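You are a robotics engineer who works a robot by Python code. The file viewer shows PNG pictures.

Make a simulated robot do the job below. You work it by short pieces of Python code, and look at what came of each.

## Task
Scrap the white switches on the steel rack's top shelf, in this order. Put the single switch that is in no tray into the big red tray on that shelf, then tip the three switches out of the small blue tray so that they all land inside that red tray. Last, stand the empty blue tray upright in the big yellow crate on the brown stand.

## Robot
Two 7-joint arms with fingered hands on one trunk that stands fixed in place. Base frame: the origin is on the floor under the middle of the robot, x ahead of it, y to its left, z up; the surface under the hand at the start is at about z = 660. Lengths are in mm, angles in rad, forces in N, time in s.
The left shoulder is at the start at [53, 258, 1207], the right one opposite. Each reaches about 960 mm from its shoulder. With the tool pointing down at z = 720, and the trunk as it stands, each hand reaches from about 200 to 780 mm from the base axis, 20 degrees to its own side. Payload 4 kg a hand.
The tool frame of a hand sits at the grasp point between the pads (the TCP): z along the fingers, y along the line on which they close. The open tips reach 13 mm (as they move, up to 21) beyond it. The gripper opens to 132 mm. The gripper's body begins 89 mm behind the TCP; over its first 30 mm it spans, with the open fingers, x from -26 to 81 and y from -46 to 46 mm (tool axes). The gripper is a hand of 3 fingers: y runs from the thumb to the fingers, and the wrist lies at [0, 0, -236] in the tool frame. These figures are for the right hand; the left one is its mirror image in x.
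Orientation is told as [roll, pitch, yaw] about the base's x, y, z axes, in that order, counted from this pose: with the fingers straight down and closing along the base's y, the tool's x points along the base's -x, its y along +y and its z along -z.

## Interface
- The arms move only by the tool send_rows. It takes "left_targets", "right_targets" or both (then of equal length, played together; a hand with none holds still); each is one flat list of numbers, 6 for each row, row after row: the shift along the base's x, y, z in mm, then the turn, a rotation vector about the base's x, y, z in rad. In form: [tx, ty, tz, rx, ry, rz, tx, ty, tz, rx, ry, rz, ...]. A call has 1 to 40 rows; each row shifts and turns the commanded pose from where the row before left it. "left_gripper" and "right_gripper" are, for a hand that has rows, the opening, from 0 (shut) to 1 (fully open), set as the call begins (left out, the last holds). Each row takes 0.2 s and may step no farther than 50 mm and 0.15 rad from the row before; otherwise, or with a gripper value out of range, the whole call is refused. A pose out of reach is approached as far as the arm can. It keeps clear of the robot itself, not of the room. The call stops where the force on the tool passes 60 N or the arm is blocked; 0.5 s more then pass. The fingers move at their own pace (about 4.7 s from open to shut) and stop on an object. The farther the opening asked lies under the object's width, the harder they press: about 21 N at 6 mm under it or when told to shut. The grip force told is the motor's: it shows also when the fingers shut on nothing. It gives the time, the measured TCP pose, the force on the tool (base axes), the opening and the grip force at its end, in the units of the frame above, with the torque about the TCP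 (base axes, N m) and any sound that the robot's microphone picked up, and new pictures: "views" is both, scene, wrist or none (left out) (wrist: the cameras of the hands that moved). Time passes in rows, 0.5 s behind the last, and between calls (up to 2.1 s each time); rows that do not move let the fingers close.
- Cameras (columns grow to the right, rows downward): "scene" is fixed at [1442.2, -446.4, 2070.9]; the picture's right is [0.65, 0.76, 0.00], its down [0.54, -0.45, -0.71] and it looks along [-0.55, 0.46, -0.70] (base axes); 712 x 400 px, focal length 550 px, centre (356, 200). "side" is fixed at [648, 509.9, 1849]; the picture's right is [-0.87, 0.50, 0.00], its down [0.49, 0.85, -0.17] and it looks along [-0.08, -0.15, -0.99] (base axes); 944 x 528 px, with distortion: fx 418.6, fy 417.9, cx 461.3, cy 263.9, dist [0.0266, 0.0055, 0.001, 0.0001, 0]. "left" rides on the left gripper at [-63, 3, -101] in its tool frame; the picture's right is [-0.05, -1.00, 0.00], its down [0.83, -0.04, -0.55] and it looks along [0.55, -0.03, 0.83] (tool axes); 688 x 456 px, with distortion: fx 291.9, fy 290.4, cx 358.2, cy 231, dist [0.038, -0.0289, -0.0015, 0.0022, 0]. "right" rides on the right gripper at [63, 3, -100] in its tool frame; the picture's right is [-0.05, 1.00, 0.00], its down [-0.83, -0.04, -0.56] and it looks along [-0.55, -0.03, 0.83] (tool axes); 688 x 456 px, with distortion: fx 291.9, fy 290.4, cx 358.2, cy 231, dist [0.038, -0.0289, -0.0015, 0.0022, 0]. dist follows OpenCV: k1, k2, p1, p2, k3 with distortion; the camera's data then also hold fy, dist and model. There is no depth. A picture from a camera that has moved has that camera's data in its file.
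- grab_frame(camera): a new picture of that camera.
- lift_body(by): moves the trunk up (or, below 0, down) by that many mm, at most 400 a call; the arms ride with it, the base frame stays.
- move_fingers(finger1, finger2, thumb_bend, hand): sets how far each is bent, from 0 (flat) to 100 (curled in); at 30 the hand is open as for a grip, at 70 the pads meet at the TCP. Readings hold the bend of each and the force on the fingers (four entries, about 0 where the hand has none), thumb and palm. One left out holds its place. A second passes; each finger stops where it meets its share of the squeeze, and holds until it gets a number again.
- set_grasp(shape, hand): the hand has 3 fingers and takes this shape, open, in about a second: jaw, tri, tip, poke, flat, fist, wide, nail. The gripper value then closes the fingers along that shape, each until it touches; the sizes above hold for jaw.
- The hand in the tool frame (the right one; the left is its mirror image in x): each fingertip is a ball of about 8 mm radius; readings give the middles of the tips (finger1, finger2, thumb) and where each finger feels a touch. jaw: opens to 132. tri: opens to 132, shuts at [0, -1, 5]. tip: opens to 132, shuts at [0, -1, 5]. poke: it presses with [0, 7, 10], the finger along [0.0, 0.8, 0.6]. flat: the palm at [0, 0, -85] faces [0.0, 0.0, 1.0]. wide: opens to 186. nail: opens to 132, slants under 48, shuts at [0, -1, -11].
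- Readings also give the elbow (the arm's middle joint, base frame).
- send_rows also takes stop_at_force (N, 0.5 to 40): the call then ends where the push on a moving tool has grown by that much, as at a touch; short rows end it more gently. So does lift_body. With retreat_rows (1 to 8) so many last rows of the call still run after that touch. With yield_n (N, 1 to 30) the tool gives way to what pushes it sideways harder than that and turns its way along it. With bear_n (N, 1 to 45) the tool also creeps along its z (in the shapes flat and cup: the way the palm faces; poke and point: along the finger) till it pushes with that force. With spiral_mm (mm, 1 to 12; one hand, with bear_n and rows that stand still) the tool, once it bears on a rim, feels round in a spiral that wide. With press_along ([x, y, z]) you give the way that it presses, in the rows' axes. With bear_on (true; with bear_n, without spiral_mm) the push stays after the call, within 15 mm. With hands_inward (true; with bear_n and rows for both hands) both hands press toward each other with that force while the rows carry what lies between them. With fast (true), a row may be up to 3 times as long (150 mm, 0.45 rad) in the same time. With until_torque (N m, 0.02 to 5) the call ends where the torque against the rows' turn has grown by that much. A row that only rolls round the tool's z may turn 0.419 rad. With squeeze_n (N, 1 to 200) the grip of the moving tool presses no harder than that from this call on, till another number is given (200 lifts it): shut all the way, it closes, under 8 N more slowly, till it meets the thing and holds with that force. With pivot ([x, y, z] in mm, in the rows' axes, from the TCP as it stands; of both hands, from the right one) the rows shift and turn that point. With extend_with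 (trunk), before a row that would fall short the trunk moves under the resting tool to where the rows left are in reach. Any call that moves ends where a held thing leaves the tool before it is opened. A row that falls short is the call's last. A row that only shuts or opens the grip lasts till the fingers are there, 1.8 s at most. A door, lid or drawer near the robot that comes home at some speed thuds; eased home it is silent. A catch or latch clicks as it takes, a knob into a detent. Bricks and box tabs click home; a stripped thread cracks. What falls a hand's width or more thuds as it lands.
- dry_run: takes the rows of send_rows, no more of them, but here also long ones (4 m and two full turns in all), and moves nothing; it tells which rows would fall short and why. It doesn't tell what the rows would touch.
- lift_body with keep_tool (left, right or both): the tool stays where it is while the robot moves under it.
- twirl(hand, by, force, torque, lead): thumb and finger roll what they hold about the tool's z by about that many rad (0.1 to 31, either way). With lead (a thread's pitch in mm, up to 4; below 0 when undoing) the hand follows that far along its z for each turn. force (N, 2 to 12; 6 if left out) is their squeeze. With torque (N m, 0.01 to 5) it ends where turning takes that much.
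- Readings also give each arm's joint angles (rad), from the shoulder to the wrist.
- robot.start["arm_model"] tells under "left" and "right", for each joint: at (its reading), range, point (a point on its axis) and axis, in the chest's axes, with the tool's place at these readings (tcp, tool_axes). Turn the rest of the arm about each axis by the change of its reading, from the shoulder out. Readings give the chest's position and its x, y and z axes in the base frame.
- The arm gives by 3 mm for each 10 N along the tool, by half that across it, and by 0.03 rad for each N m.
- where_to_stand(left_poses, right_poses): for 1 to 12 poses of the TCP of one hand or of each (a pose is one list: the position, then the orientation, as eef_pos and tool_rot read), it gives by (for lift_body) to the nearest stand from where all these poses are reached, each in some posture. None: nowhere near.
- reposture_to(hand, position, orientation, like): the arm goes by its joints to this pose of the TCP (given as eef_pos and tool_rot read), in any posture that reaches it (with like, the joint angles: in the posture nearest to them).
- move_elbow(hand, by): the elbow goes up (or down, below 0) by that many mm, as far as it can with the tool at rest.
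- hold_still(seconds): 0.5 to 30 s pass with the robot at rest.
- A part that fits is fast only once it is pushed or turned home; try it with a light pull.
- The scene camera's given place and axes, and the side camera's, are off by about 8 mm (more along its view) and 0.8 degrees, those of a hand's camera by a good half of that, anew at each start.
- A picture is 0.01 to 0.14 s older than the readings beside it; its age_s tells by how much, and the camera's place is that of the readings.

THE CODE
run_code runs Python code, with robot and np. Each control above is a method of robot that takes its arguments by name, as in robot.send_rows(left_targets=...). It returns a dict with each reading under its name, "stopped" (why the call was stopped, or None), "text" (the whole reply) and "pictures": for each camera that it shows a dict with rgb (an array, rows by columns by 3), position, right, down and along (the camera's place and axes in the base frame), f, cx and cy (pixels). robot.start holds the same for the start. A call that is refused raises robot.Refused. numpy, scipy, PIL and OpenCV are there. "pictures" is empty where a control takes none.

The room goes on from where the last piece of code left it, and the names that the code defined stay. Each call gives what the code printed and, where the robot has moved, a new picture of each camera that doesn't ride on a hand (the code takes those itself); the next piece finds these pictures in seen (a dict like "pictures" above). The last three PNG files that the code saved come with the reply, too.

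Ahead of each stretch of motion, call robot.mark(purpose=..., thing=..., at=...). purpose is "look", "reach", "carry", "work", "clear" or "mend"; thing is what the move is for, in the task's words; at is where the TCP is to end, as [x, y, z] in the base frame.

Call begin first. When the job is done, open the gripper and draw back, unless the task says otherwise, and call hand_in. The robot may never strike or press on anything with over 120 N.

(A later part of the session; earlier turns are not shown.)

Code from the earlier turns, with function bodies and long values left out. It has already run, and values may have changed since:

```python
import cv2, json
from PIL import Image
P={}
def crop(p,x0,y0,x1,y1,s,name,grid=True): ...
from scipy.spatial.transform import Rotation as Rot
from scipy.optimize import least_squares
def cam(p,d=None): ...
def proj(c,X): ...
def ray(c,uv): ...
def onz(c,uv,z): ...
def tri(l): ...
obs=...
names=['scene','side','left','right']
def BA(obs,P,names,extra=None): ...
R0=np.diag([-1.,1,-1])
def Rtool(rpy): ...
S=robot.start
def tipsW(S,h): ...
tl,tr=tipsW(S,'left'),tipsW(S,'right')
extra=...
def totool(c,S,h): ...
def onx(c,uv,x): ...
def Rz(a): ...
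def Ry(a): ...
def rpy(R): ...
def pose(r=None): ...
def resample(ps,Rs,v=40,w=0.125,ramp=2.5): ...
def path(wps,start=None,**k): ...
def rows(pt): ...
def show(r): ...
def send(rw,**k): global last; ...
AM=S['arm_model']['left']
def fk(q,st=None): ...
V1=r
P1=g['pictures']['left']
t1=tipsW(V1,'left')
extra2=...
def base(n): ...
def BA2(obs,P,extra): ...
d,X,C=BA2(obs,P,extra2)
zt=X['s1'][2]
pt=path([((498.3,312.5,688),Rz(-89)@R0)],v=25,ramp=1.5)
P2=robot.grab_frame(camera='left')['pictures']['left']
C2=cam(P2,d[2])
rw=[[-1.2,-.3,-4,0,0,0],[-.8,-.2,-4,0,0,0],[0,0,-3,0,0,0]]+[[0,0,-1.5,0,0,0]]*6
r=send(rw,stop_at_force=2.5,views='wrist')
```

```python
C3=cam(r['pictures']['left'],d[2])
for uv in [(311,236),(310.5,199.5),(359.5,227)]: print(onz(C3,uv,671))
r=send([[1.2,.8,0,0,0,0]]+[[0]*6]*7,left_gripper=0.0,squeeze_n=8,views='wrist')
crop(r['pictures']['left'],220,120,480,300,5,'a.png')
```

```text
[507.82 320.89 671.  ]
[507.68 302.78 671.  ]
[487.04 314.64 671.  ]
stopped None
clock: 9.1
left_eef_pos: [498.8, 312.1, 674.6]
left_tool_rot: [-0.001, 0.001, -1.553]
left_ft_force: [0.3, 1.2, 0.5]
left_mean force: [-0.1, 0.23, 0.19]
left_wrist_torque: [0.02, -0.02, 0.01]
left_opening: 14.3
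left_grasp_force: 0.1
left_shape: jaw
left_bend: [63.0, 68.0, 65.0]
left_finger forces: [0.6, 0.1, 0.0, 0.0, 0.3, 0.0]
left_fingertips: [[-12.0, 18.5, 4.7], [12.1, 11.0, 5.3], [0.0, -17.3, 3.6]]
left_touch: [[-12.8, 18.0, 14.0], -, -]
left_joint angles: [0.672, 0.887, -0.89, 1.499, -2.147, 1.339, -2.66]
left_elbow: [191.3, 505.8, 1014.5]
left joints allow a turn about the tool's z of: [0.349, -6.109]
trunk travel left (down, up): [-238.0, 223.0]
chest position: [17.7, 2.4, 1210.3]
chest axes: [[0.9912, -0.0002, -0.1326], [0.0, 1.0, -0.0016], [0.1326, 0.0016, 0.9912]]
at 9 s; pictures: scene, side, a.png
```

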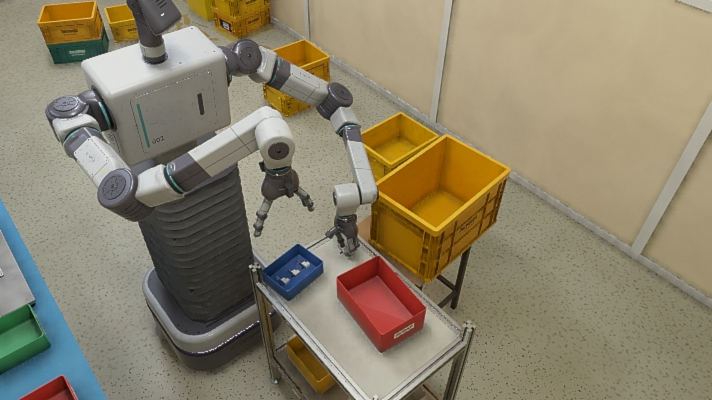

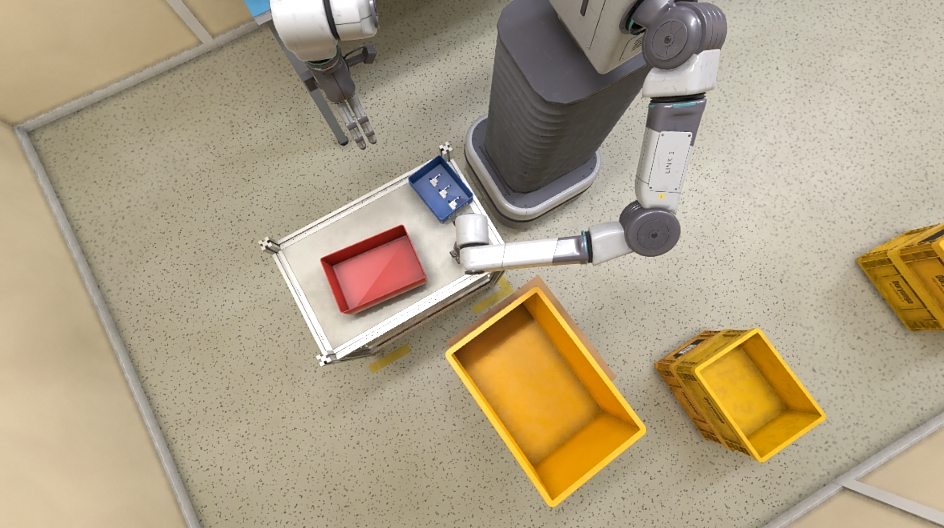

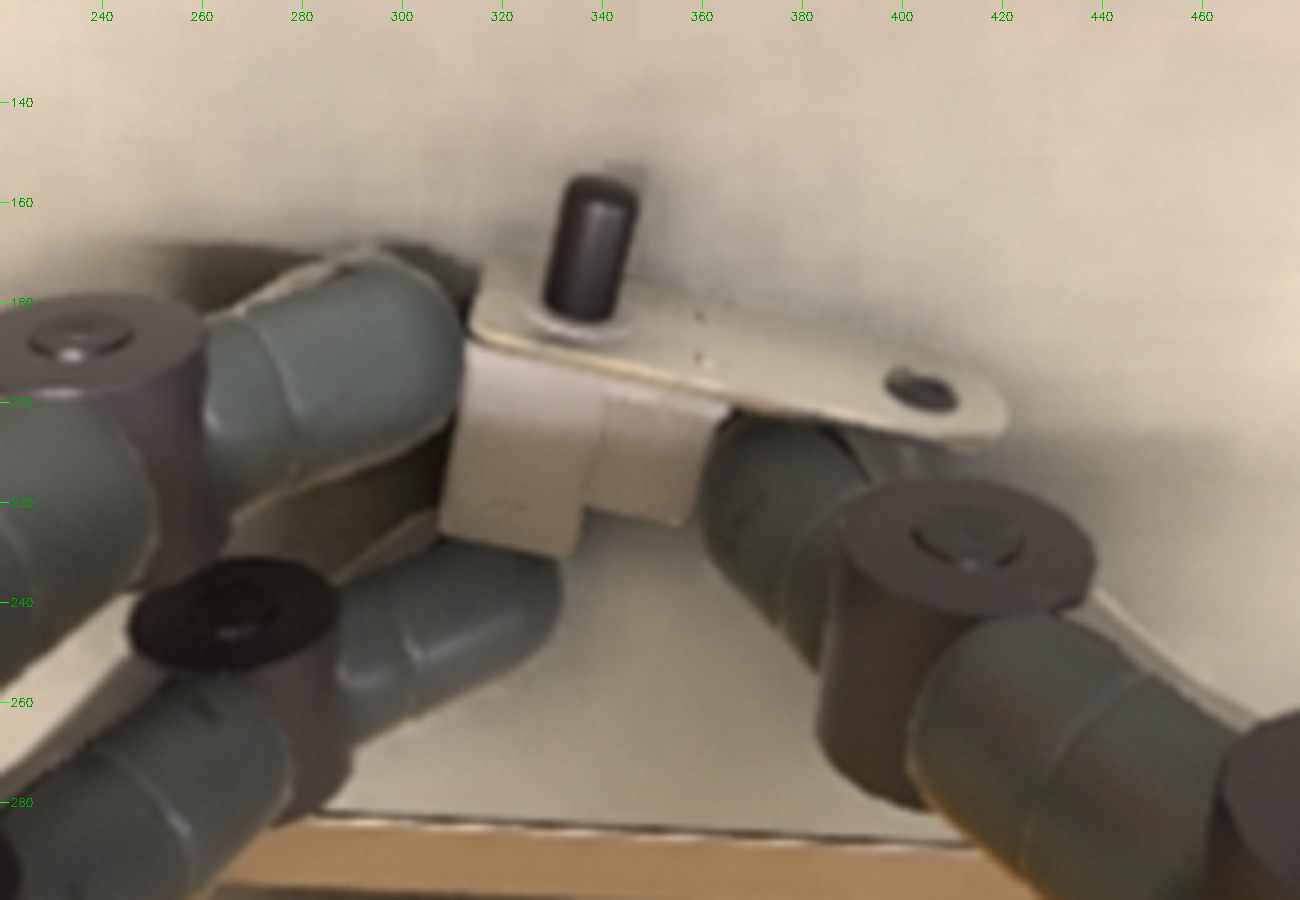

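```python
r=robot.hold_still(seconds=0.5);last=r;show(r)
crop(robot.grab_frame(camera='left')['pictures']['left'],220,120,480,300,5,'a.png')
```

```text
stopped None
clock: 9.6
left_eef_pos: [498.7, 311.8, 674.4]
left_tool_rot: [-0.002, 0.001, -1.553]
left_ft_force: [0.0, 0.6, -0.5]
left_mean force: [0.34, 0.19, 0.39]
left_wrist_torque: [-0.01, 0.01, -0.02]
left_opening: 11.4
left_grasp_force: 7.7
left_shape: jaw
left_bend: [64.0, 71.0, 66.0]
left_finger forces: [1.3, 0.1, 0.0, 0.0, 1.3, 0.0]
left_fingertips: [[-12.3, 18.1, 5.5], [13.1, 6.0, 5.4], [0.3, -14.6, 3.9]]
left_touch: [[-9.4, 11.4, 5.2], -, [-1.7, -7.7, 4.1]]
left_joint angles: [0.672, 0.887, -0.89, 1.499, -2.147, 1.339, -2.658]
left_elbow: [191.3, 505.8, 1014.5]
trunk travel left (down, up): [-238.0, 223.0]
chest position: [17.7, 2.4, 1210.3]
chest axes: [[0.9912, -0.0002, -0.1327], [0.0, 1.0, -0.0016], [0.1327, 0.0016, 0.9912]]
at 10 s; pictures: scene, side, a.png
```

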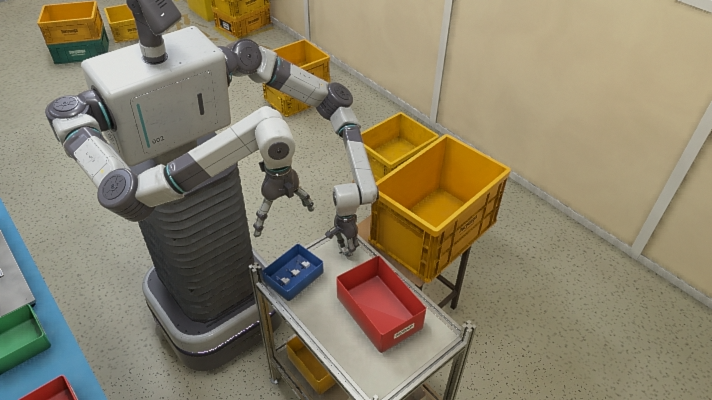

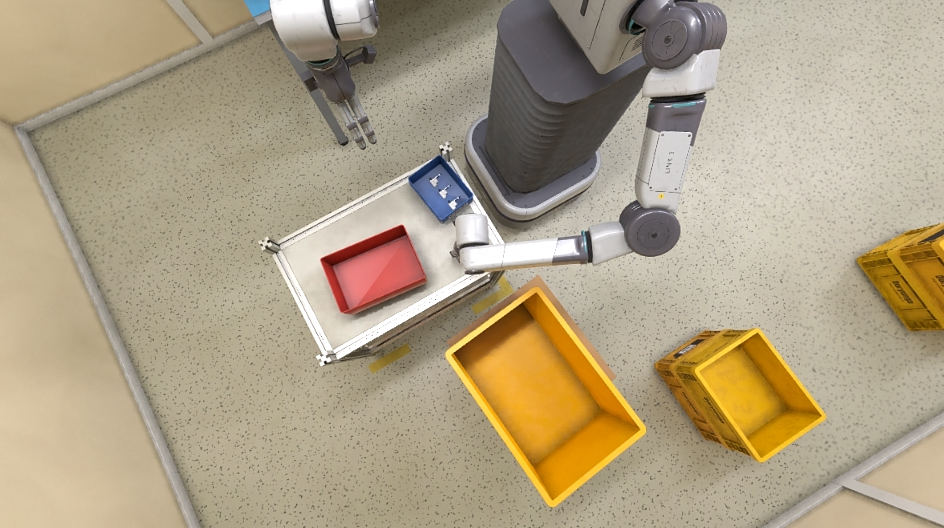

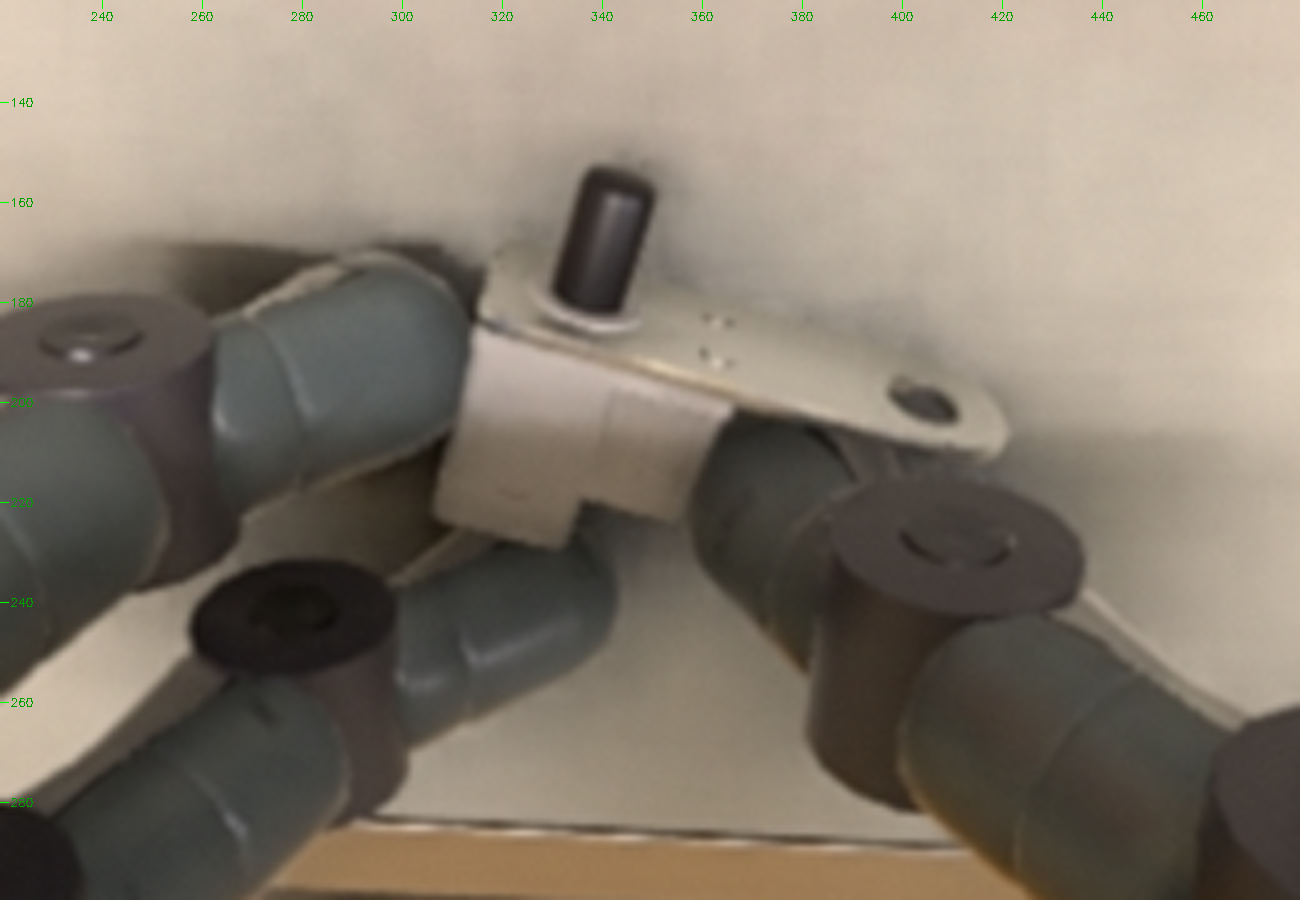

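```python
robot.mark(purpose='carry',thing='the single white switch, into the big red tray',at=[735,245,680])
r=send([[0,0,z,0,0,0] for z in (4,8,8,10)],views='wrist')
crop(r['pictures']['left'],220,120,480,300,5,'a.png')
```

```text
stopped None
clock: 10.9
left_eef_pos: [497.4, 311.8, 704.3]
left_tool_rot: [-0.001, 0.001, -1.553]
left_ft_force: [-0.4, -0.1, 0.9]
left_wrist_torque: [0.02, -0.02, 0.0]
left_opening: 9.6
left_grasp_force: 8.0
left_shape: jaw
left_bend: [64.0, 73.0, 67.0]
left_finger forces: [5.3, 0.3, 0.1, 0.0, 5.4, 0.0]
left_fingertips: [[-12.3, 18.1, 5.5], [11.6, 0.8, 3.9], [-0.4, -13.4, 2.8]]
left_touch: [[-9.4, 12.9, 6.0], -, [-2.0, -7.1, 3.3]]
left_joint angles: [0.696, 0.918, -0.88, 1.56, -2.122, 1.389, -2.635]
left_elbow: [191.3, 511.7, 1026.5]
left joints allow a turn about the tool's z of: [0.349, -6.109]
trunk travel left (down, up): [-238.0, 223.0]
chest position: [17.7, 2.4, 1210.3]
chest axes: [[0.9912, -0.0002, -0.1327], [0.0, 1.0, -0.0016], [0.1327, 0.0016, 0.9912]]
at 11 s; pictures: scene, side, a.png
```

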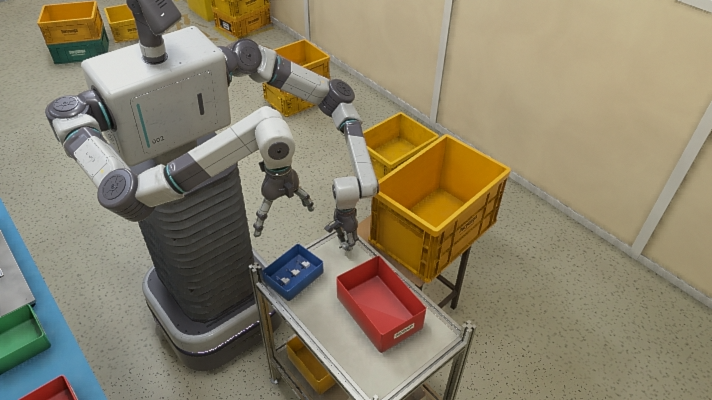

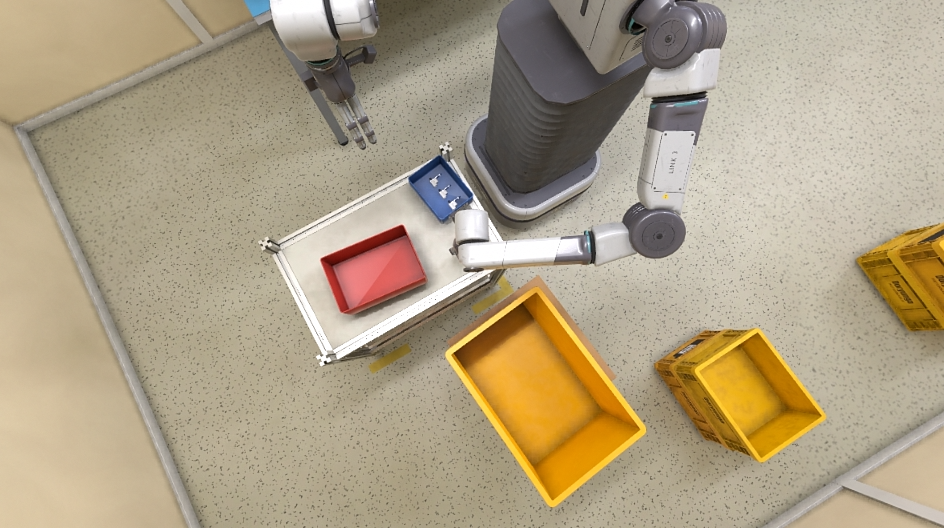

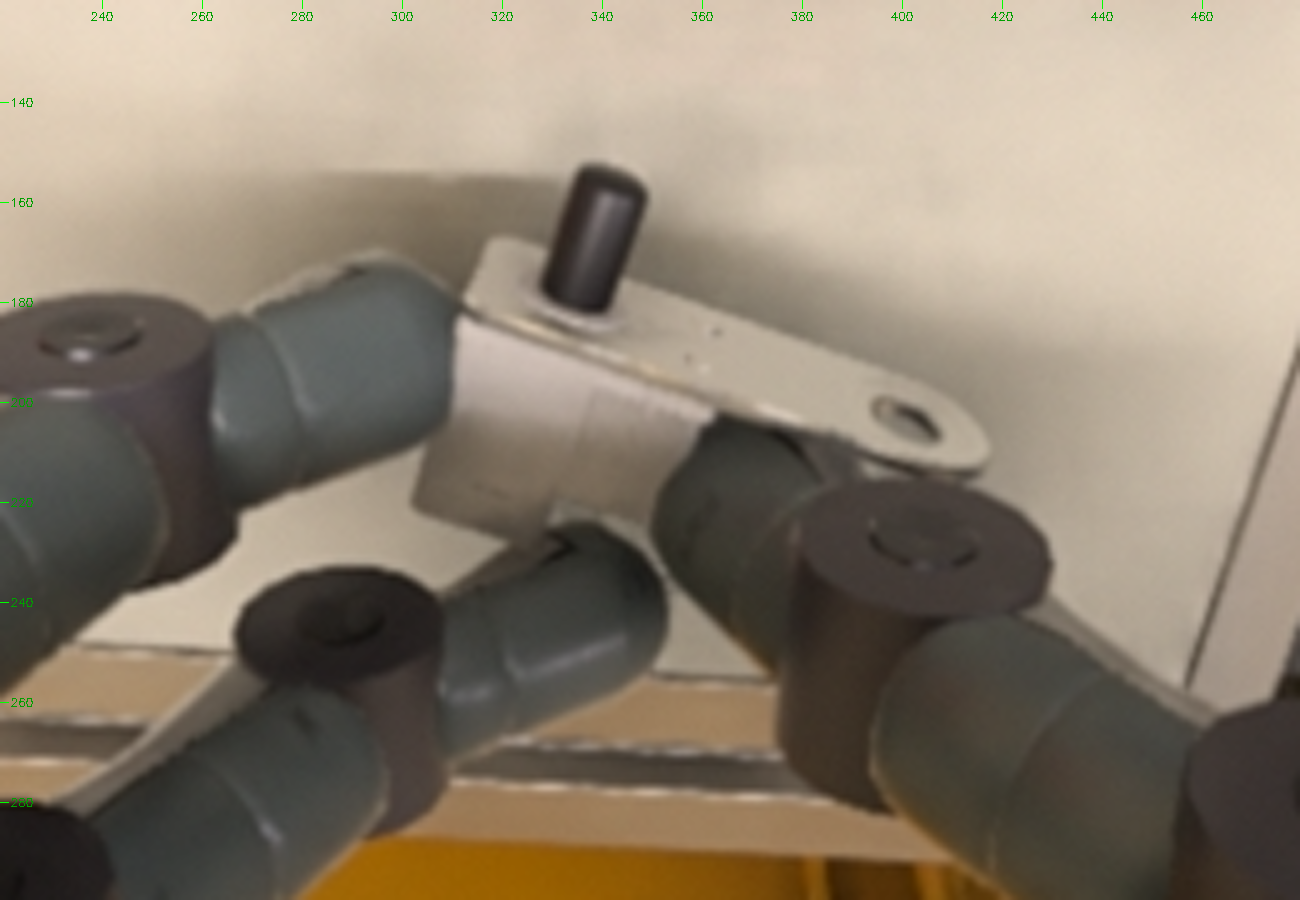

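```python
Rd=Rz(-6)@Ry(-15)@R0
pt=path([((535,301,790),Ry(-3)@Rz(-68)@R0),((640,268,812),Ry(-9)@Rz(-35)@R0),((715,246,775),Ry(-14)@Rz(-10)@R0),((725,243,697),Rd)],v=32,w=0.11)
rw=rows(pt);print(len(rw),pt[0])
t=robot.dry_run(left_targets=rw.ravel().tolist())['text'];print(t)
if t.startswith('every row'):
    r=send(rw,views='wrist')
    Image.fromarray(cv2.resize(r['pictures']['left']['rgb'],None,fx=2,fy=2,interpolation=cv2.INTER_CUBIC)).save('a.png')
```

```text
18 [[497.4  311.8  704.3 ]
 [498.85 311.42 710.39]
 [503.64 310.11 728.53]
 [513.51 307.31 757.89]
 [525.4  303.83 780.78]
 [538.89 299.84 791.97]
 [555.54 294.68 798.56]
 [574.96 288.52 804.  ]
 [595.86 281.83 808.15]
 [616.97 275.13 810.86]
 [637.02 268.91 811.98]
 [657.17 262.88 810.07]
 [679.01 256.47 803.32]
 [698.8  250.73 792.7 ]
 [712.66 246.69 779.23]
 [720.53 244.34 753.16]
 [724.11 243.27 722.05]
 [724.94 243.02 703.27]
 [725.   243.   697.  ]]
every row is in reach
left fingertips at the last pose, as now bent (base frame): [[740.0, 260.0, 695.0], [715.0, 246.0, 691.0], [725.0, 231.0, 694.0]]
stopped None
clock: 14.9
left_eef_pos: [726.9, 243.5, 697.7]
left_tool_rot: [0.007, -0.258, -0.112]
left_ft_force: [0.3, 0.3, -0.4]
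left_wrist_torque: [0.01, -0.02, 0.01]
left_opening: 9.6
left_grasp_force: 8.4
left_shape: jaw
left_bend: [64.0, 73.0, 67.0]
left_finger forces: [5.9, 0.3, 0.0, 0.0, 6.0, 0.0]
left_fingertips: [[-12.3, 18.1, 5.5], [11.6, 0.8, 3.9], [-0.4, -13.4, 2.8]]
left_touch: [[-9.8, 11.9, 4.3], -, [-1.9, -6.6, 2.9]]
left_joint angles: [0.965, 0.358, -0.682, 0.799, -2.452, 1.176, -1.494]
left_elbow: [309.9, 358.6, 1008.6]
left joints allow a turn about the tool's z of: [1.571, -4.538]
trunk travel left (down, up): [-238.0, 223.0]
chest position: [18.8, 0.6, 1210.5]
chest axes: [[0.991, -0.0001, -0.1338], [0.0, 1.0, -0.001], [0.1338, 0.001, 0.991]]
at 15 s; pictures: scene, side, a.png
```

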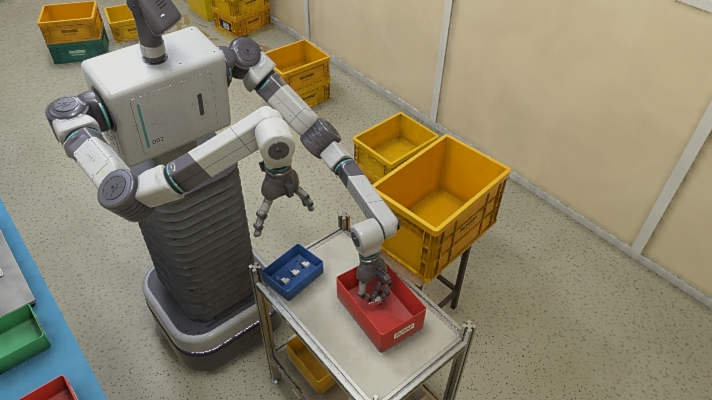

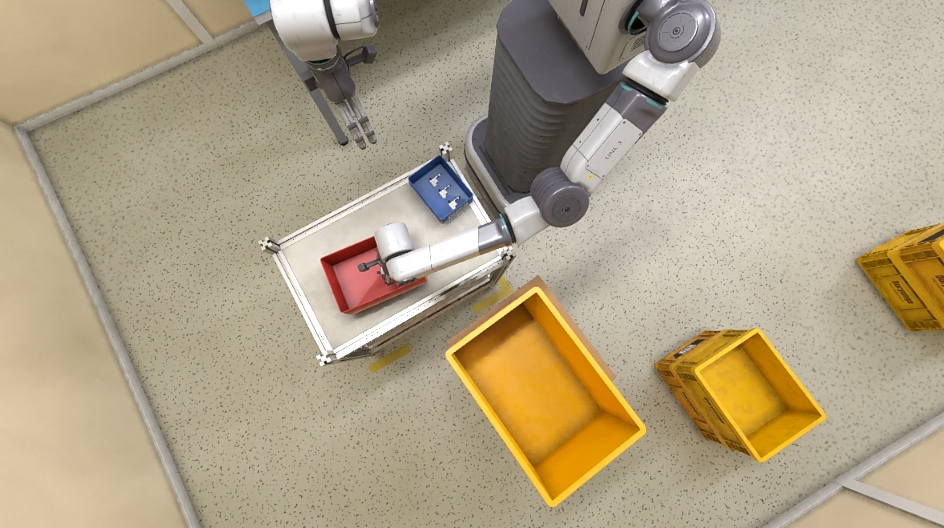

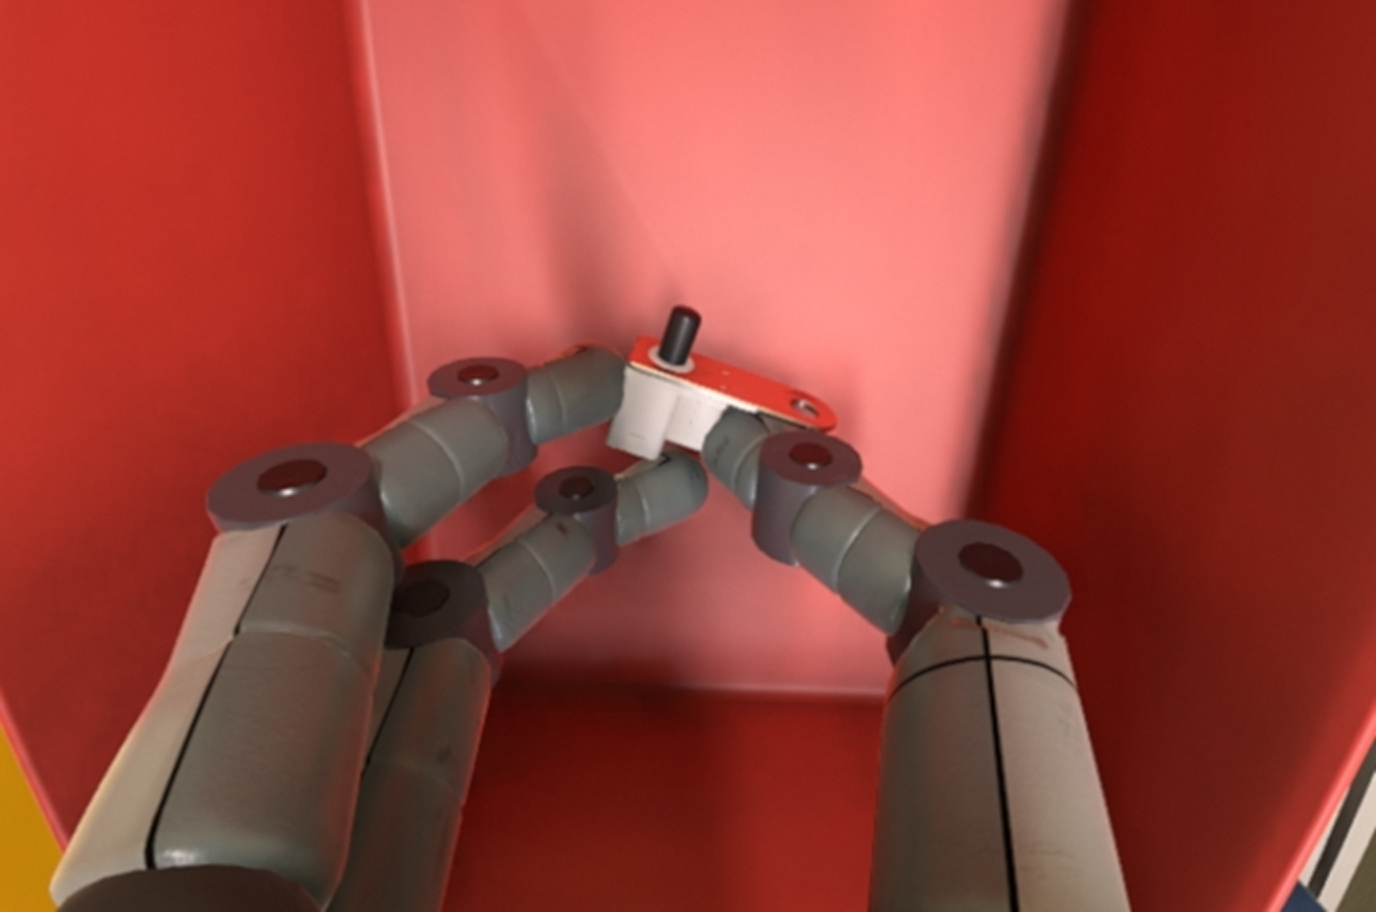

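```python
r=send([[0,0,-z,0,0,0] for z in (5,5,3,2,2,2,2)],stop_at_force=2.5)
p,R=pose()
robot.mark(purpose='clear',thing='the single white switch, now in the big red tray',at=[float(v) for v in p])
r=send([[0]*6],left_gripper=0.36,views='wrist')
Image.fromarray(cv2.resize(r['pictures']['left']['rgb'],None,fx=2,fy=2,interpolation=cv2.INTER_CUBIC)).save('a.png')
```

```text
stopped stopped in row 7 (left hand): the force on the tool changed by as much as was asked; the commanded pose now lies on the row's line, as far along as the tool got
clock: 17.0
left_eef_pos: [725.2, 242.0, 679.4]
left_tool_rot: [0.007, -0.258, -0.114]
left_ft_force: [0.0, 0.5, 1.3]
left_wrist_torque: [0.01, -0.02, 0.0]
left_opening: 9.7
left_grasp_force: 7.9
left_shape: jaw
left_bend: [64.0, 73.0, 67.0]
left_finger forces: [5.8, 1.1, 0.0, 0.0, 5.9, 0.0]
left_fingertips: [[-12.3, 18.1, 5.5], [11.1, 0.7, 2.7], [-0.4, -13.4, 2.8]]
left_touch: [[-10.5, 12.7, 5.3], [13.2, -0.5, 9.1], [-1.9, -6.9, 3.3]]
left_joint angles: [0.96, 0.337, -0.689, 0.744, -2.454, 1.129, -1.511]
left_elbow: [311.5, 354.8, 1004.0]
left joints allow a turn about the tool's z of: [1.571, -4.538]
trunk travel left (down, up): [-238.0, 224.0]
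chest position: [18.8, 0.6, 1210.4]
chest axes: [[0.991, -0.0002, -0.1339], [0.0, 1.0, -0.001], [0.1339, 0.001, 0.991]]
stopped in row 7 (left hand): the force on the tool changed by as much as was asked; the commanded pose now lies on the row's line, as far along as the tool got
stopped None
clock: 18.7
left_eef_pos: [726.9, 241.5, 681.5]
left_tool_rot: [0.007, -0.262, -0.113]
left_ft_force: [-0.1, -0.8, 3.1]
left_mean force: [-0.07, -0.32, 2.1]
left_wrist_torque: [0.13, 0.06, 0.02]
left_opening: 52.7
left_grasp_force: 0.0
left_shape: jaw
left_bend: [55.0, 50.0, 55.0]
left_finger forces: [0.0, 3.7, 0.0, 0.0, 0.0, 0.0]
left_fingertips: [[-12.1, 31.8, 5.0], [12.3, 41.5, 3.9], [-0.5, -33.7, 3.6]]
left_touch: [-, [16.2, 42.2, 13.9], -]
left_joint angles: [0.965, 0.333, -0.689, 0.74, -2.456, 1.129, -1.508]
left_elbow: [310.9, 351.2, 1006.5]
left joints allow a turn about the tool's z of: [1.571, -4.538]
trunk travel left (down, up): [-238.0, 224.0]
chest position: [18.3, 0.2, 1210.5]
chest axes: [[0.9911, -0.0002, -0.1334], [0.0001, 1.0, -0.0007], [0.1334, 0.0007, 0.9911]]
at 19 s; pictures: scene, side, a.png
```

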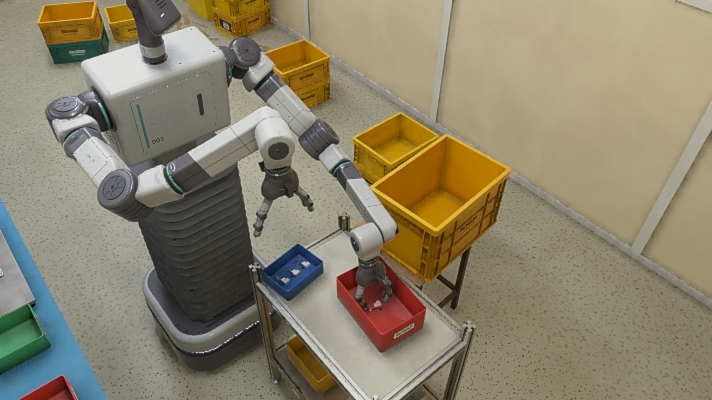

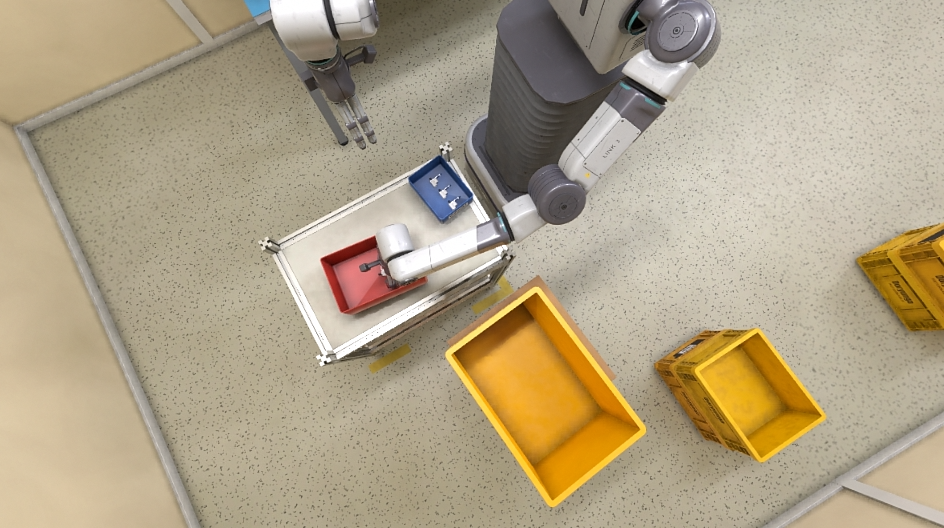

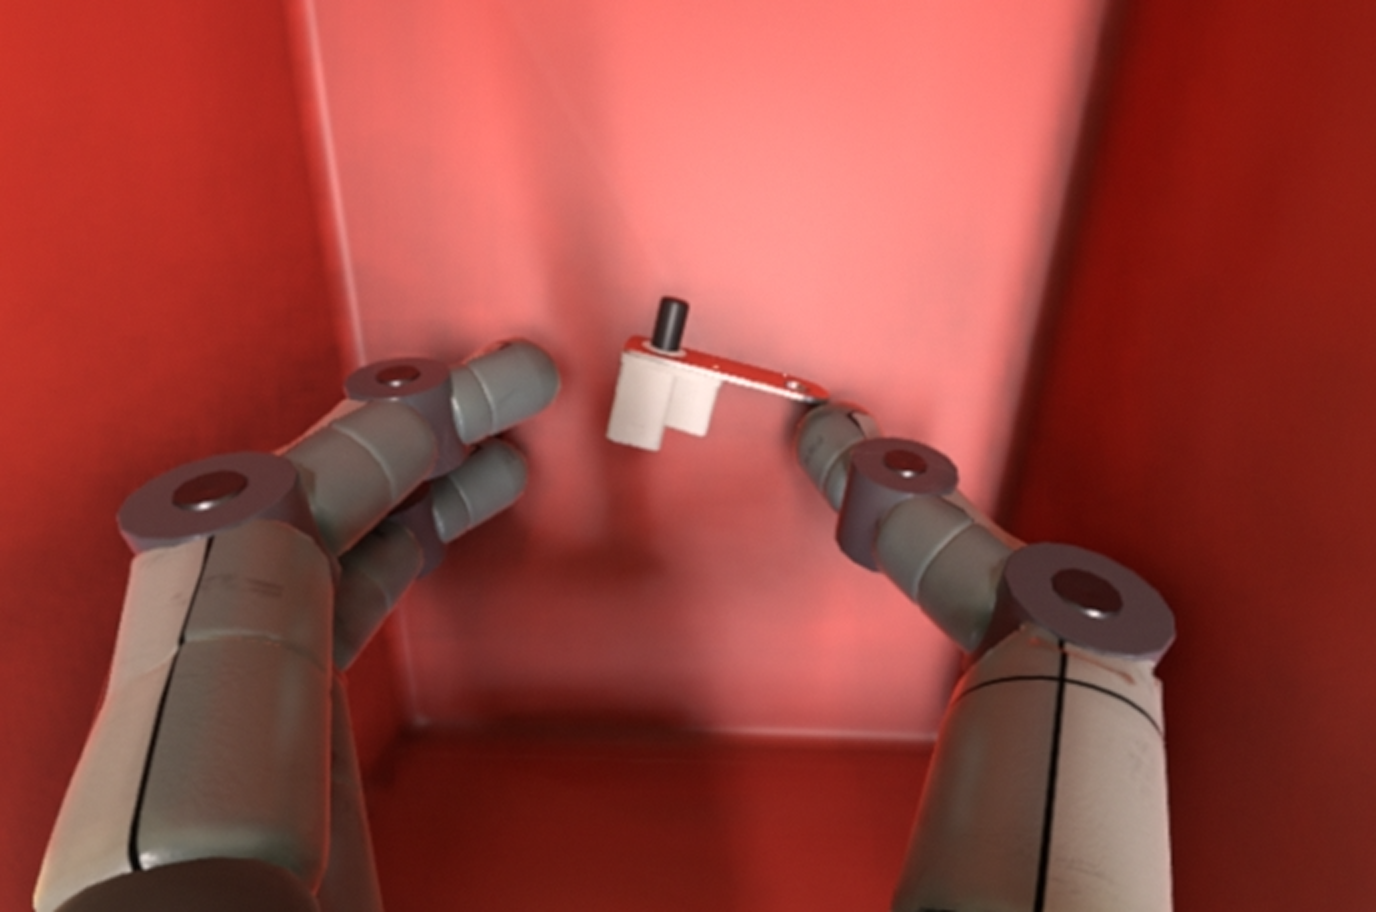

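```python
CL=totool(C['left'],S,'left')
print('open thumb',onx(CL,(542,235),-11),onx(CL,(555,300),-12),' f1',onx(CL,(113,190),-22),onx(CL,(69,253),-23))
print('51 thumb',onx(CL,(455.5,230),-11),onx(CL,(547,297),-12),' f1',onx(CL,(196,188),-22),onx(CL,(100.5,245),-23),'f2',onx(CL,(213,245),2.4))
bc=np.mean([X[k] for k in ['b1','b2','b3','b4']],0)
ev=X['b1']+X['b4']-X['b2']-X['b3']; wv=X['b3']+X['b4']-X['b1']-X['b2']
print(bc,np.linalg.norm(ev)/2,np.linalg.norm(wv)/2,np.degrees(np.arctan2(ev[1],ev[0]))+180,np.degrees(np.arctan2(wv[1],wv[0]))+90)
def toolfrom(c,psi,th,a,off=15,dep=12):
    Rt=Rz(psi)@Ry(-th)
    return np.array(c)+Rt@np.array([off,0,-dep]),Rt@Ry(a)@R0
def pl(pr): return [float(v) for v in np.r_[pr[0],rpy(pr[1])]]
for a in (10,15,20,25,30):
    for psi,c in ((6,(512,612,555)),(96,(535,632,555))):
        print(a,psi,robot.where_to_stand(left_poses=[pl(toolfrom(c,psi,0,a))])['text'])
```

```text
open thumb [-11.   -70.44 -15.86] [-12.   -56.83 -47.4 ]  f1 [-22.    69.1  -18.18] [-23.    56.9  -49.82]
51 thumb [-11.   -40.74 -15.02] [-12.   -55.3  -46.46]  f1 [-22.    45.92 -14.04] [-23.    52.34 -46.54] f2 [  2.4   46.77 -12.19]
[480.03 115.54 714.4 ] 155.1680988932054 114.75679452918975 98.65341997593522 98.88108236924249
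10 6 by: -200.0
10 96 by: -200.0
15 6 by: -200.0
15 96 by: -200.0
20 6 by: -200.0
20 96 by: -200.0
25 6 by: -200.0
25 96 by: -200.0
30 6 by: -200.0
30 96 by: -200.0
at 19 s; pictures: scene, side
```

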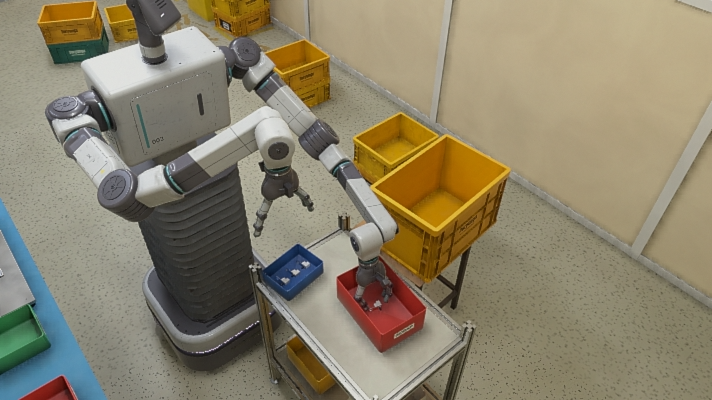

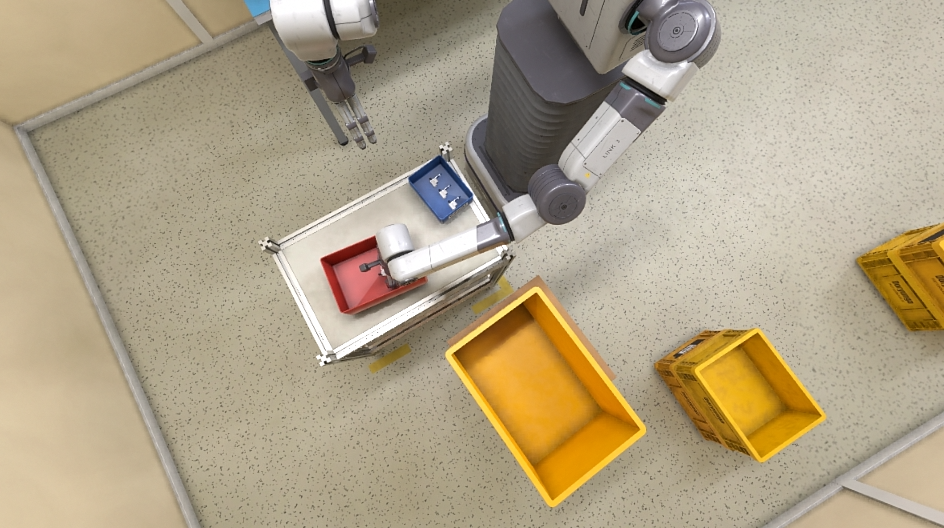

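```python
A,OFF,DEP=25,10,12
def T(c,psi,th): return toolfrom(c,psi,th,A,OFF,DEP)
def TL(lip,psi,th): return T(np.array(lip)+Rz(psi)@Ry(-th)@np.array([80,0,0]),psi,th)
G=T(bc,98.7,0);print(G[0],rpy(G[1]))
lim=np.array(AM['range'])
def ikstep(q,p,R,st=None,it=30):
    q=np.array(q,float)
    for _ in range(it):
        pp,RR,pts,axs=fk(q,st)
        e=np.r_[(p-pp)/300,Rot.from_matrix(R@RR.T).as_rotvec()]
        J=np.vstack([np.cross(axs,pp-pts).T/300,axs.T])
        q=np.clip(q+J.T@np.linalg.solve(J@J.T+1e-3*np.eye(6),e),lim[:,0]+.05,lim[:,1]-.05)
    return q,np.linalg.norm(e)
def sim(wps,q=None,every=3,start=None,st=None):
    q=q if q is not None else last['left_joint angles']
    pt=path(wps,start=start)
    for i,(p,R) in enumerate(zip(*pt)):
        q,e=ikstep(q,p,R,st)
        if i%every==0 or i==len(pt[0])-1:
            f=fk(q,st);print(i,p.round(),q,'el',f[2][3].round(),'wr',f[2][5].round(),'ax6',f[3][5],round(e,3))
    return q
def longrows(wps):
    w=[pose()]+wps
    return rows((np.array([a for a,b in w],float),np.array([b for a,b in w])))
reach=[((712,243,790),Rz(5)@Ry(-12)@R0),((590,200,830),Rz(55)@Ry(8)@R0),(G[0]+[0,0,75],G[1]),G]
def pour(ps):
    return [T(bc+[5,5,70],96,0),T((600,200,870),50,15),TL((680,247,825),ps[0],40),TL((705,243,785),ps[1],70),TL((710,243,765),ps[2],90),TL((715,242,755),ps[3],110),TL((720,242,755),ps[4],130)]
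for ps in ([0,-6,-6,-6,-6],[0,-15,-18,-12,-6],[0,-22,-25,-22,-20]):
    print(ps,robot.dry_run(left_targets=longrows(reach+pour(ps)).ravel().tolist())['text'])
q=sim(reach+pour([0,-6,-6,-6,-6]),every=2)
```

```text
[478.52 125.42 702.4 ] [0.   0.44 1.72]
[0, -6, -6, -6, -6] every row is in reach
left fingertips at the last pose, as now bent (base frame): [[676.0, 281.0, 843.0], [682.0, 289.0, 819.0], [671.0, 216.0, 831.0]]
[0, -15, -18, -12, -6] every row is in reach
left fingertips at the last pose, as now bent (base frame): [[676.0, 281.0, 843.0], [682.0, 289.0, 819.0], [671.0, 216.0, 831.0]]
[0, -22, -25, -22, -20] every row is in reach
left fingertips at the last pose, as now bent (base frame): [[686.0, 290.0, 843.0], [694.0, 297.0, 819.0], [665.0, 228.0, 831.0]]
0 [727. 242. 682.] [ 0.98  0.32 -0.68  0.69 -2.45  1.11 -1.53] el [ 316.  344. 1007.] wr [666. 247. 910.] ax6 [0.15 0.99 0.02] 0.0
2 [725. 242. 713.] [ 0.98  0.36 -0.69  0.8  -2.45  1.21 -1.44] el [ 314.  357. 1011.] wr [666. 245. 942.] ax6 [0.19 0.98 0.04] 0.0
4 [712. 243. 790.] [ 1.01  0.43 -0.68  1.01 -2.45  1.44 -1.22] el [ 314.  379. 1025.] wr [ 663.  239. 1021.] ax6 [0.26 0.96 0.07] 0.0
6 [689. 238. 808.] [ 1.01  0.43 -0.64  1.06 -2.44  1.57 -0.98] el [ 314.  380. 1025.] wr [ 660.  236. 1043.] ax6 [0.27 0.96 0.04] 0.0
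8 [655. 227. 821.] [ 0.97  0.44 -0.6   1.16 -2.41  1.7  -0.71] el [ 305.  385. 1016.] wr [ 646.  232. 1057.] ax6 [ 0.3   0.95 -0.01] 0.0
10 [617. 212. 828.] [ 0.9   0.45 -0.54  1.26 -2.37  1.8  -0.44] el [ 291.  388. 1001.] wr [ 625.  228. 1064.] ax6 [ 0.33  0.94 -0.08] 0.0
12 [581. 195. 830.] [ 0.81  0.45 -0.47  1.37 -2.33  1.86 -0.18] el [271. 390. 980.] wr [ 599.  229. 1063.] ax6 [ 0.36  0.92 -0.16] 0.0
14 [538. 168. 822.] [ 0.64  0.45 -0.38  1.56 -2.29  1.83  0.1 ] el [230. 393. 949.] wr [ 550.  226. 1051.] ax6 [ 0.41  0.88 -0.25] 0.0
16 [497. 139. 804.] [ 0.45  0.43 -0.31  1.72 -2.29  1.75  0.35] el [181. 389. 920.] wr [ 498.  219. 1027.] ax6 [ 0.43  0.85 -0.31] 0.0
18 [479. 125. 777.] [ 0.3   0.4  -0.25  1.78 -2.31  1.62  0.53] el [136. 381. 900.] wr [464. 224. 992.] ax6 [ 0.38  0.85 -0.36] 0.0
20 [479. 126. 707.] [ 0.25  0.38 -0.27  1.65 -2.35  1.47  0.42] el [121. 374. 894.] wr [464. 225. 921.] ax6 [ 0.29  0.88 -0.39] 0.0
22 [486. 132. 780.] [ 0.34  0.41 -0.26  1.74 -2.29  1.65  0.44] el [150. 385. 906.] wr [479. 229. 996.] ax6 [ 0.38  0.85 -0.37] 0.0
24 [514. 153. 818.] [ 0.53  0.44 -0.32  1.65 -2.25  1.78  0.25] el [201. 393. 932.] wr [ 522.  233. 1040.] ax6 [ 0.41  0.85 -0.32] 0.0
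26 [557. 182. 845.] [ 0.73  0.46 -0.39  1.47 -2.24  1.87 -0.02] el [251. 396. 967.] wr [ 577.  242. 1073.] ax6 [ 0.38  0.89 -0.26] 0.0
28 [601. 207. 860.] [ 0.91  0.45 -0.48  1.28 -2.28  1.9  -0.31] el [ 293.  389. 1003.] wr [ 627.  243. 1092.] ax6 [ 0.33  0.93 -0.18] 0.0
30 [644. 221. 865.] [ 1.02  0.43 -0.56  1.15 -2.34  1.83 -0.58] el [ 315.  383. 1029.] wr [ 655.  240. 1101.] ax6 [ 0.29  0.95 -0.09] 0.0
32 [694. 234. 870.] [ 1.12  0.4  -0.61  1.   -2.39  1.72 -0.86] el [ 335.  372. 1053.] wr [ 683.  241. 1106.] ax6 [ 0.24  0.97 -0.02] 0.0
34 [737. 243. 873.] [ 1.19  0.37 -0.64  0.88 -2.43  1.59 -1.13] el [ 347.  362. 1070.] wr [ 702.  244. 1106.] ax6 [0.2  0.98 0.03] 0.0
36 [757. 247. 874.] [ 1.18  0.4  -0.67  0.91 -2.42  1.48 -1.34] el [ 344.  370. 1068.] wr [ 697.  247. 1102.] ax6 [0.21 0.98 0.05] 0.0
38 [754. 244. 872.] [ 1.02  0.52 -0.66  1.2  -2.44  1.3  -1.28] el [ 306.  409. 1035.] wr [ 643.  250. 1080.] ax6 [0.3  0.95 0.13] 0.0
40 [748. 239. 867.] [ 0.87  0.62 -0.65  1.42 -2.51  1.05 -1.21] el [ 264.  439. 1011.] wr [ 591.  254. 1042.] ax6 [0.35 0.91 0.23] 0.0
42 [734. 240. 860.] [ 0.69  0.7  -0.62  1.58 -2.71  0.79 -1.05] el [220. 462. 991.] wr [539. 261. 991.] ax6 [0.36 0.83 0.41] 0.0
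44 [714. 242. 852.] [ 0.28  0.37 -0.13  1.66 -2.81  0.52 -1.47] el [133. 376. 897.] wr [492. 266. 932.] ax6 [0.14 0.99 0.06] 0.039
46 [696. 244. 844.] [ 0.17  0.33 -0.1   1.59 -2.81  0.11 -1.57] el [ 96. 362. 885.] wr [461. 269. 864.] ax6 [0.1  0.99 0.  ] 0.0
48 [678. 246. 835.] [ 0.15  0.33 -0.15  1.44 -2.81 -0.32 -1.56] el [ 90. 362. 885.] wr [446. 270. 797.] ax6 [0.1  0.99 0.01] 0.0
50 [672. 247. 832.] [ 0.17  0.33 -0.18  1.35 -2.81 -0.49 -1.56] el [ 96. 361. 885.] wr [445. 271. 771.] ax6 [0.1  0.99 0.01] 0.0
at 19 s; pictures: scene, side
```

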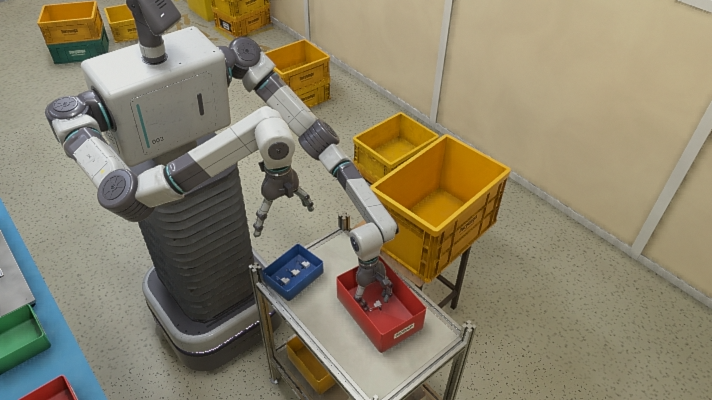

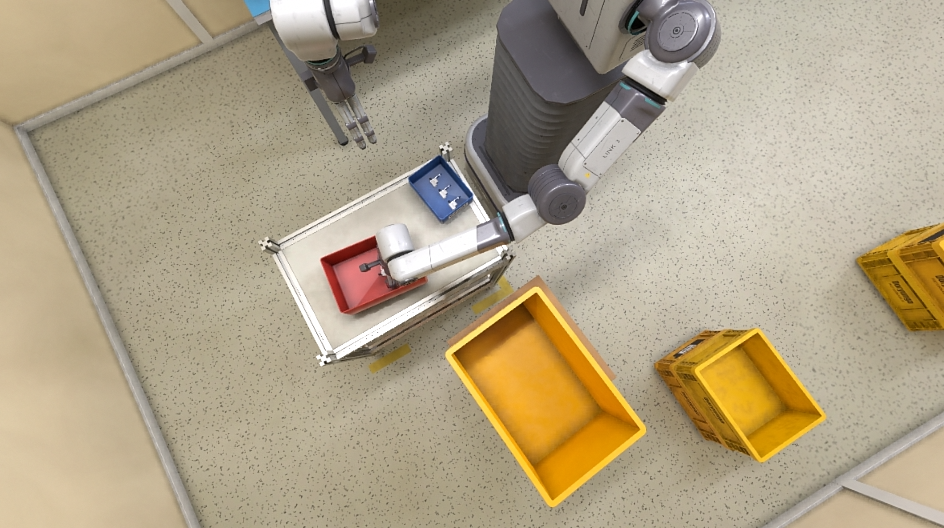

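```python
robot.mark(purpose='reach',thing='the small blue tray',at=[float(v) for v in G[0]])
pre=(G[0]-65*G[1][:,2],G[1])
pt=path([((712,243,790),Rz(0)@Ry(-12)@R0),((595,210,825),Rz(52)@Ry(8)@R0),pre])
rw=rows(pt);print(len(rw))
r=send(rw,left_gripper=1.0)
r=robot.set_grasp(shape='wide',hand='left');last=r;show(r)
P4=robot.grab_frame(camera='left')['pictures']['left'];V4=r
C4=cam(P4,d[2])
im=cv2.resize(P4['rgb'],None,fx=2,fy=2,interpolation=cv2.INTER_CUBIC).copy()
for k in ['b1','b2','b3','b4','btn1','btn2','btn3']:
    u=proj(C4,X[k])[0];print(k,u);cv2.circle(im,tuple(((u+.5)*2).astype(int).tolist()),3,(0,255,0),-1)
Image.fromarray(im).save('a.png')
```

```text
20
stopped None
clock: 23.1
left_eef_pos: [472.7, 155.8, 761.8]
left_tool_rot: [0.0, 0.435, 1.73]
left_ft_force: [-0.5, 0.6, -0.2]
left_wrist_torque: [0.06, -0.03, -0.03]
left_opening: 131.6
left_grasp_force: 0.0
left_shape: jaw
left_bend: [30.0, 30.0, 26.0]
left_finger forces: [0.0, 0.1, 0.0, 0.0, 0.0, 0.0]
left_fingertips: [[-11.8, 74.0, 4.7], [12.0, 74.3, 5.1], [0.1, -75.9, 5.2]]
left_joint angles: [0.307, 0.6, -0.358, 1.78, -2.152, 1.47, 0.579]
left_elbow: [131.3, 436.3, 929.2]
left joints allow a turn about the tool's z of: [3.665, -2.967]
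trunk travel left (down, up): [-238.0, 224.0]
chest position: [17.7, 0.9, 1210.5]
chest axes: [[0.9911, -0.0002, -0.1328], [0.0, 1.0, -0.0012], [0.1328, 0.0012, 0.9911]]
stopped None
clock: 24.0
left_eef_pos: [472.8, 156.0, 762.0]
left_tool_rot: [0.0, 0.435, 1.728]
left_ft_force: [-0.7, -0.8, -0.7]
left_wrist_torque: [-0.02, -0.03, -0.01]
left_opening: 185.9
left_grasp_force: 0.0
left_shape: wide
left_bend: [1.0, 3.0, 0.0]
left_finger forces: [0.0, 0.0, 0.1, 0.0, 0.1, 0.0]
left_fingertips: [[-12.3, 102.0, -11.8], [12.0, 100.9, -12.0], [-0.4, -101.6, -15.1]]
left_joint angles: [0.307, 0.6, -0.358, 1.778, -2.152, 1.47, 0.578]
left_elbow: [131.3, 436.3, 929.2]
trunk travel left (down, up): [-238.0, 224.0]
chest position: [17.6, 1.0, 1210.5]
chest axes: [[0.9912, -0.0002, -0.1327], [0.0, 1.0, -0.0012], [0.1327, 0.0012, 0.9912]]
b1 [274.85 248.61]
b2 [196.01  62.37]
b3 [493.57  78.52]
b4 [409.81 254.5 ]
btn1 [346.31 194.58]
btn2 [348.15 155.23]
btn3 [349.58  97.79]
at 24 s; pictures: scene, side, a.png
```

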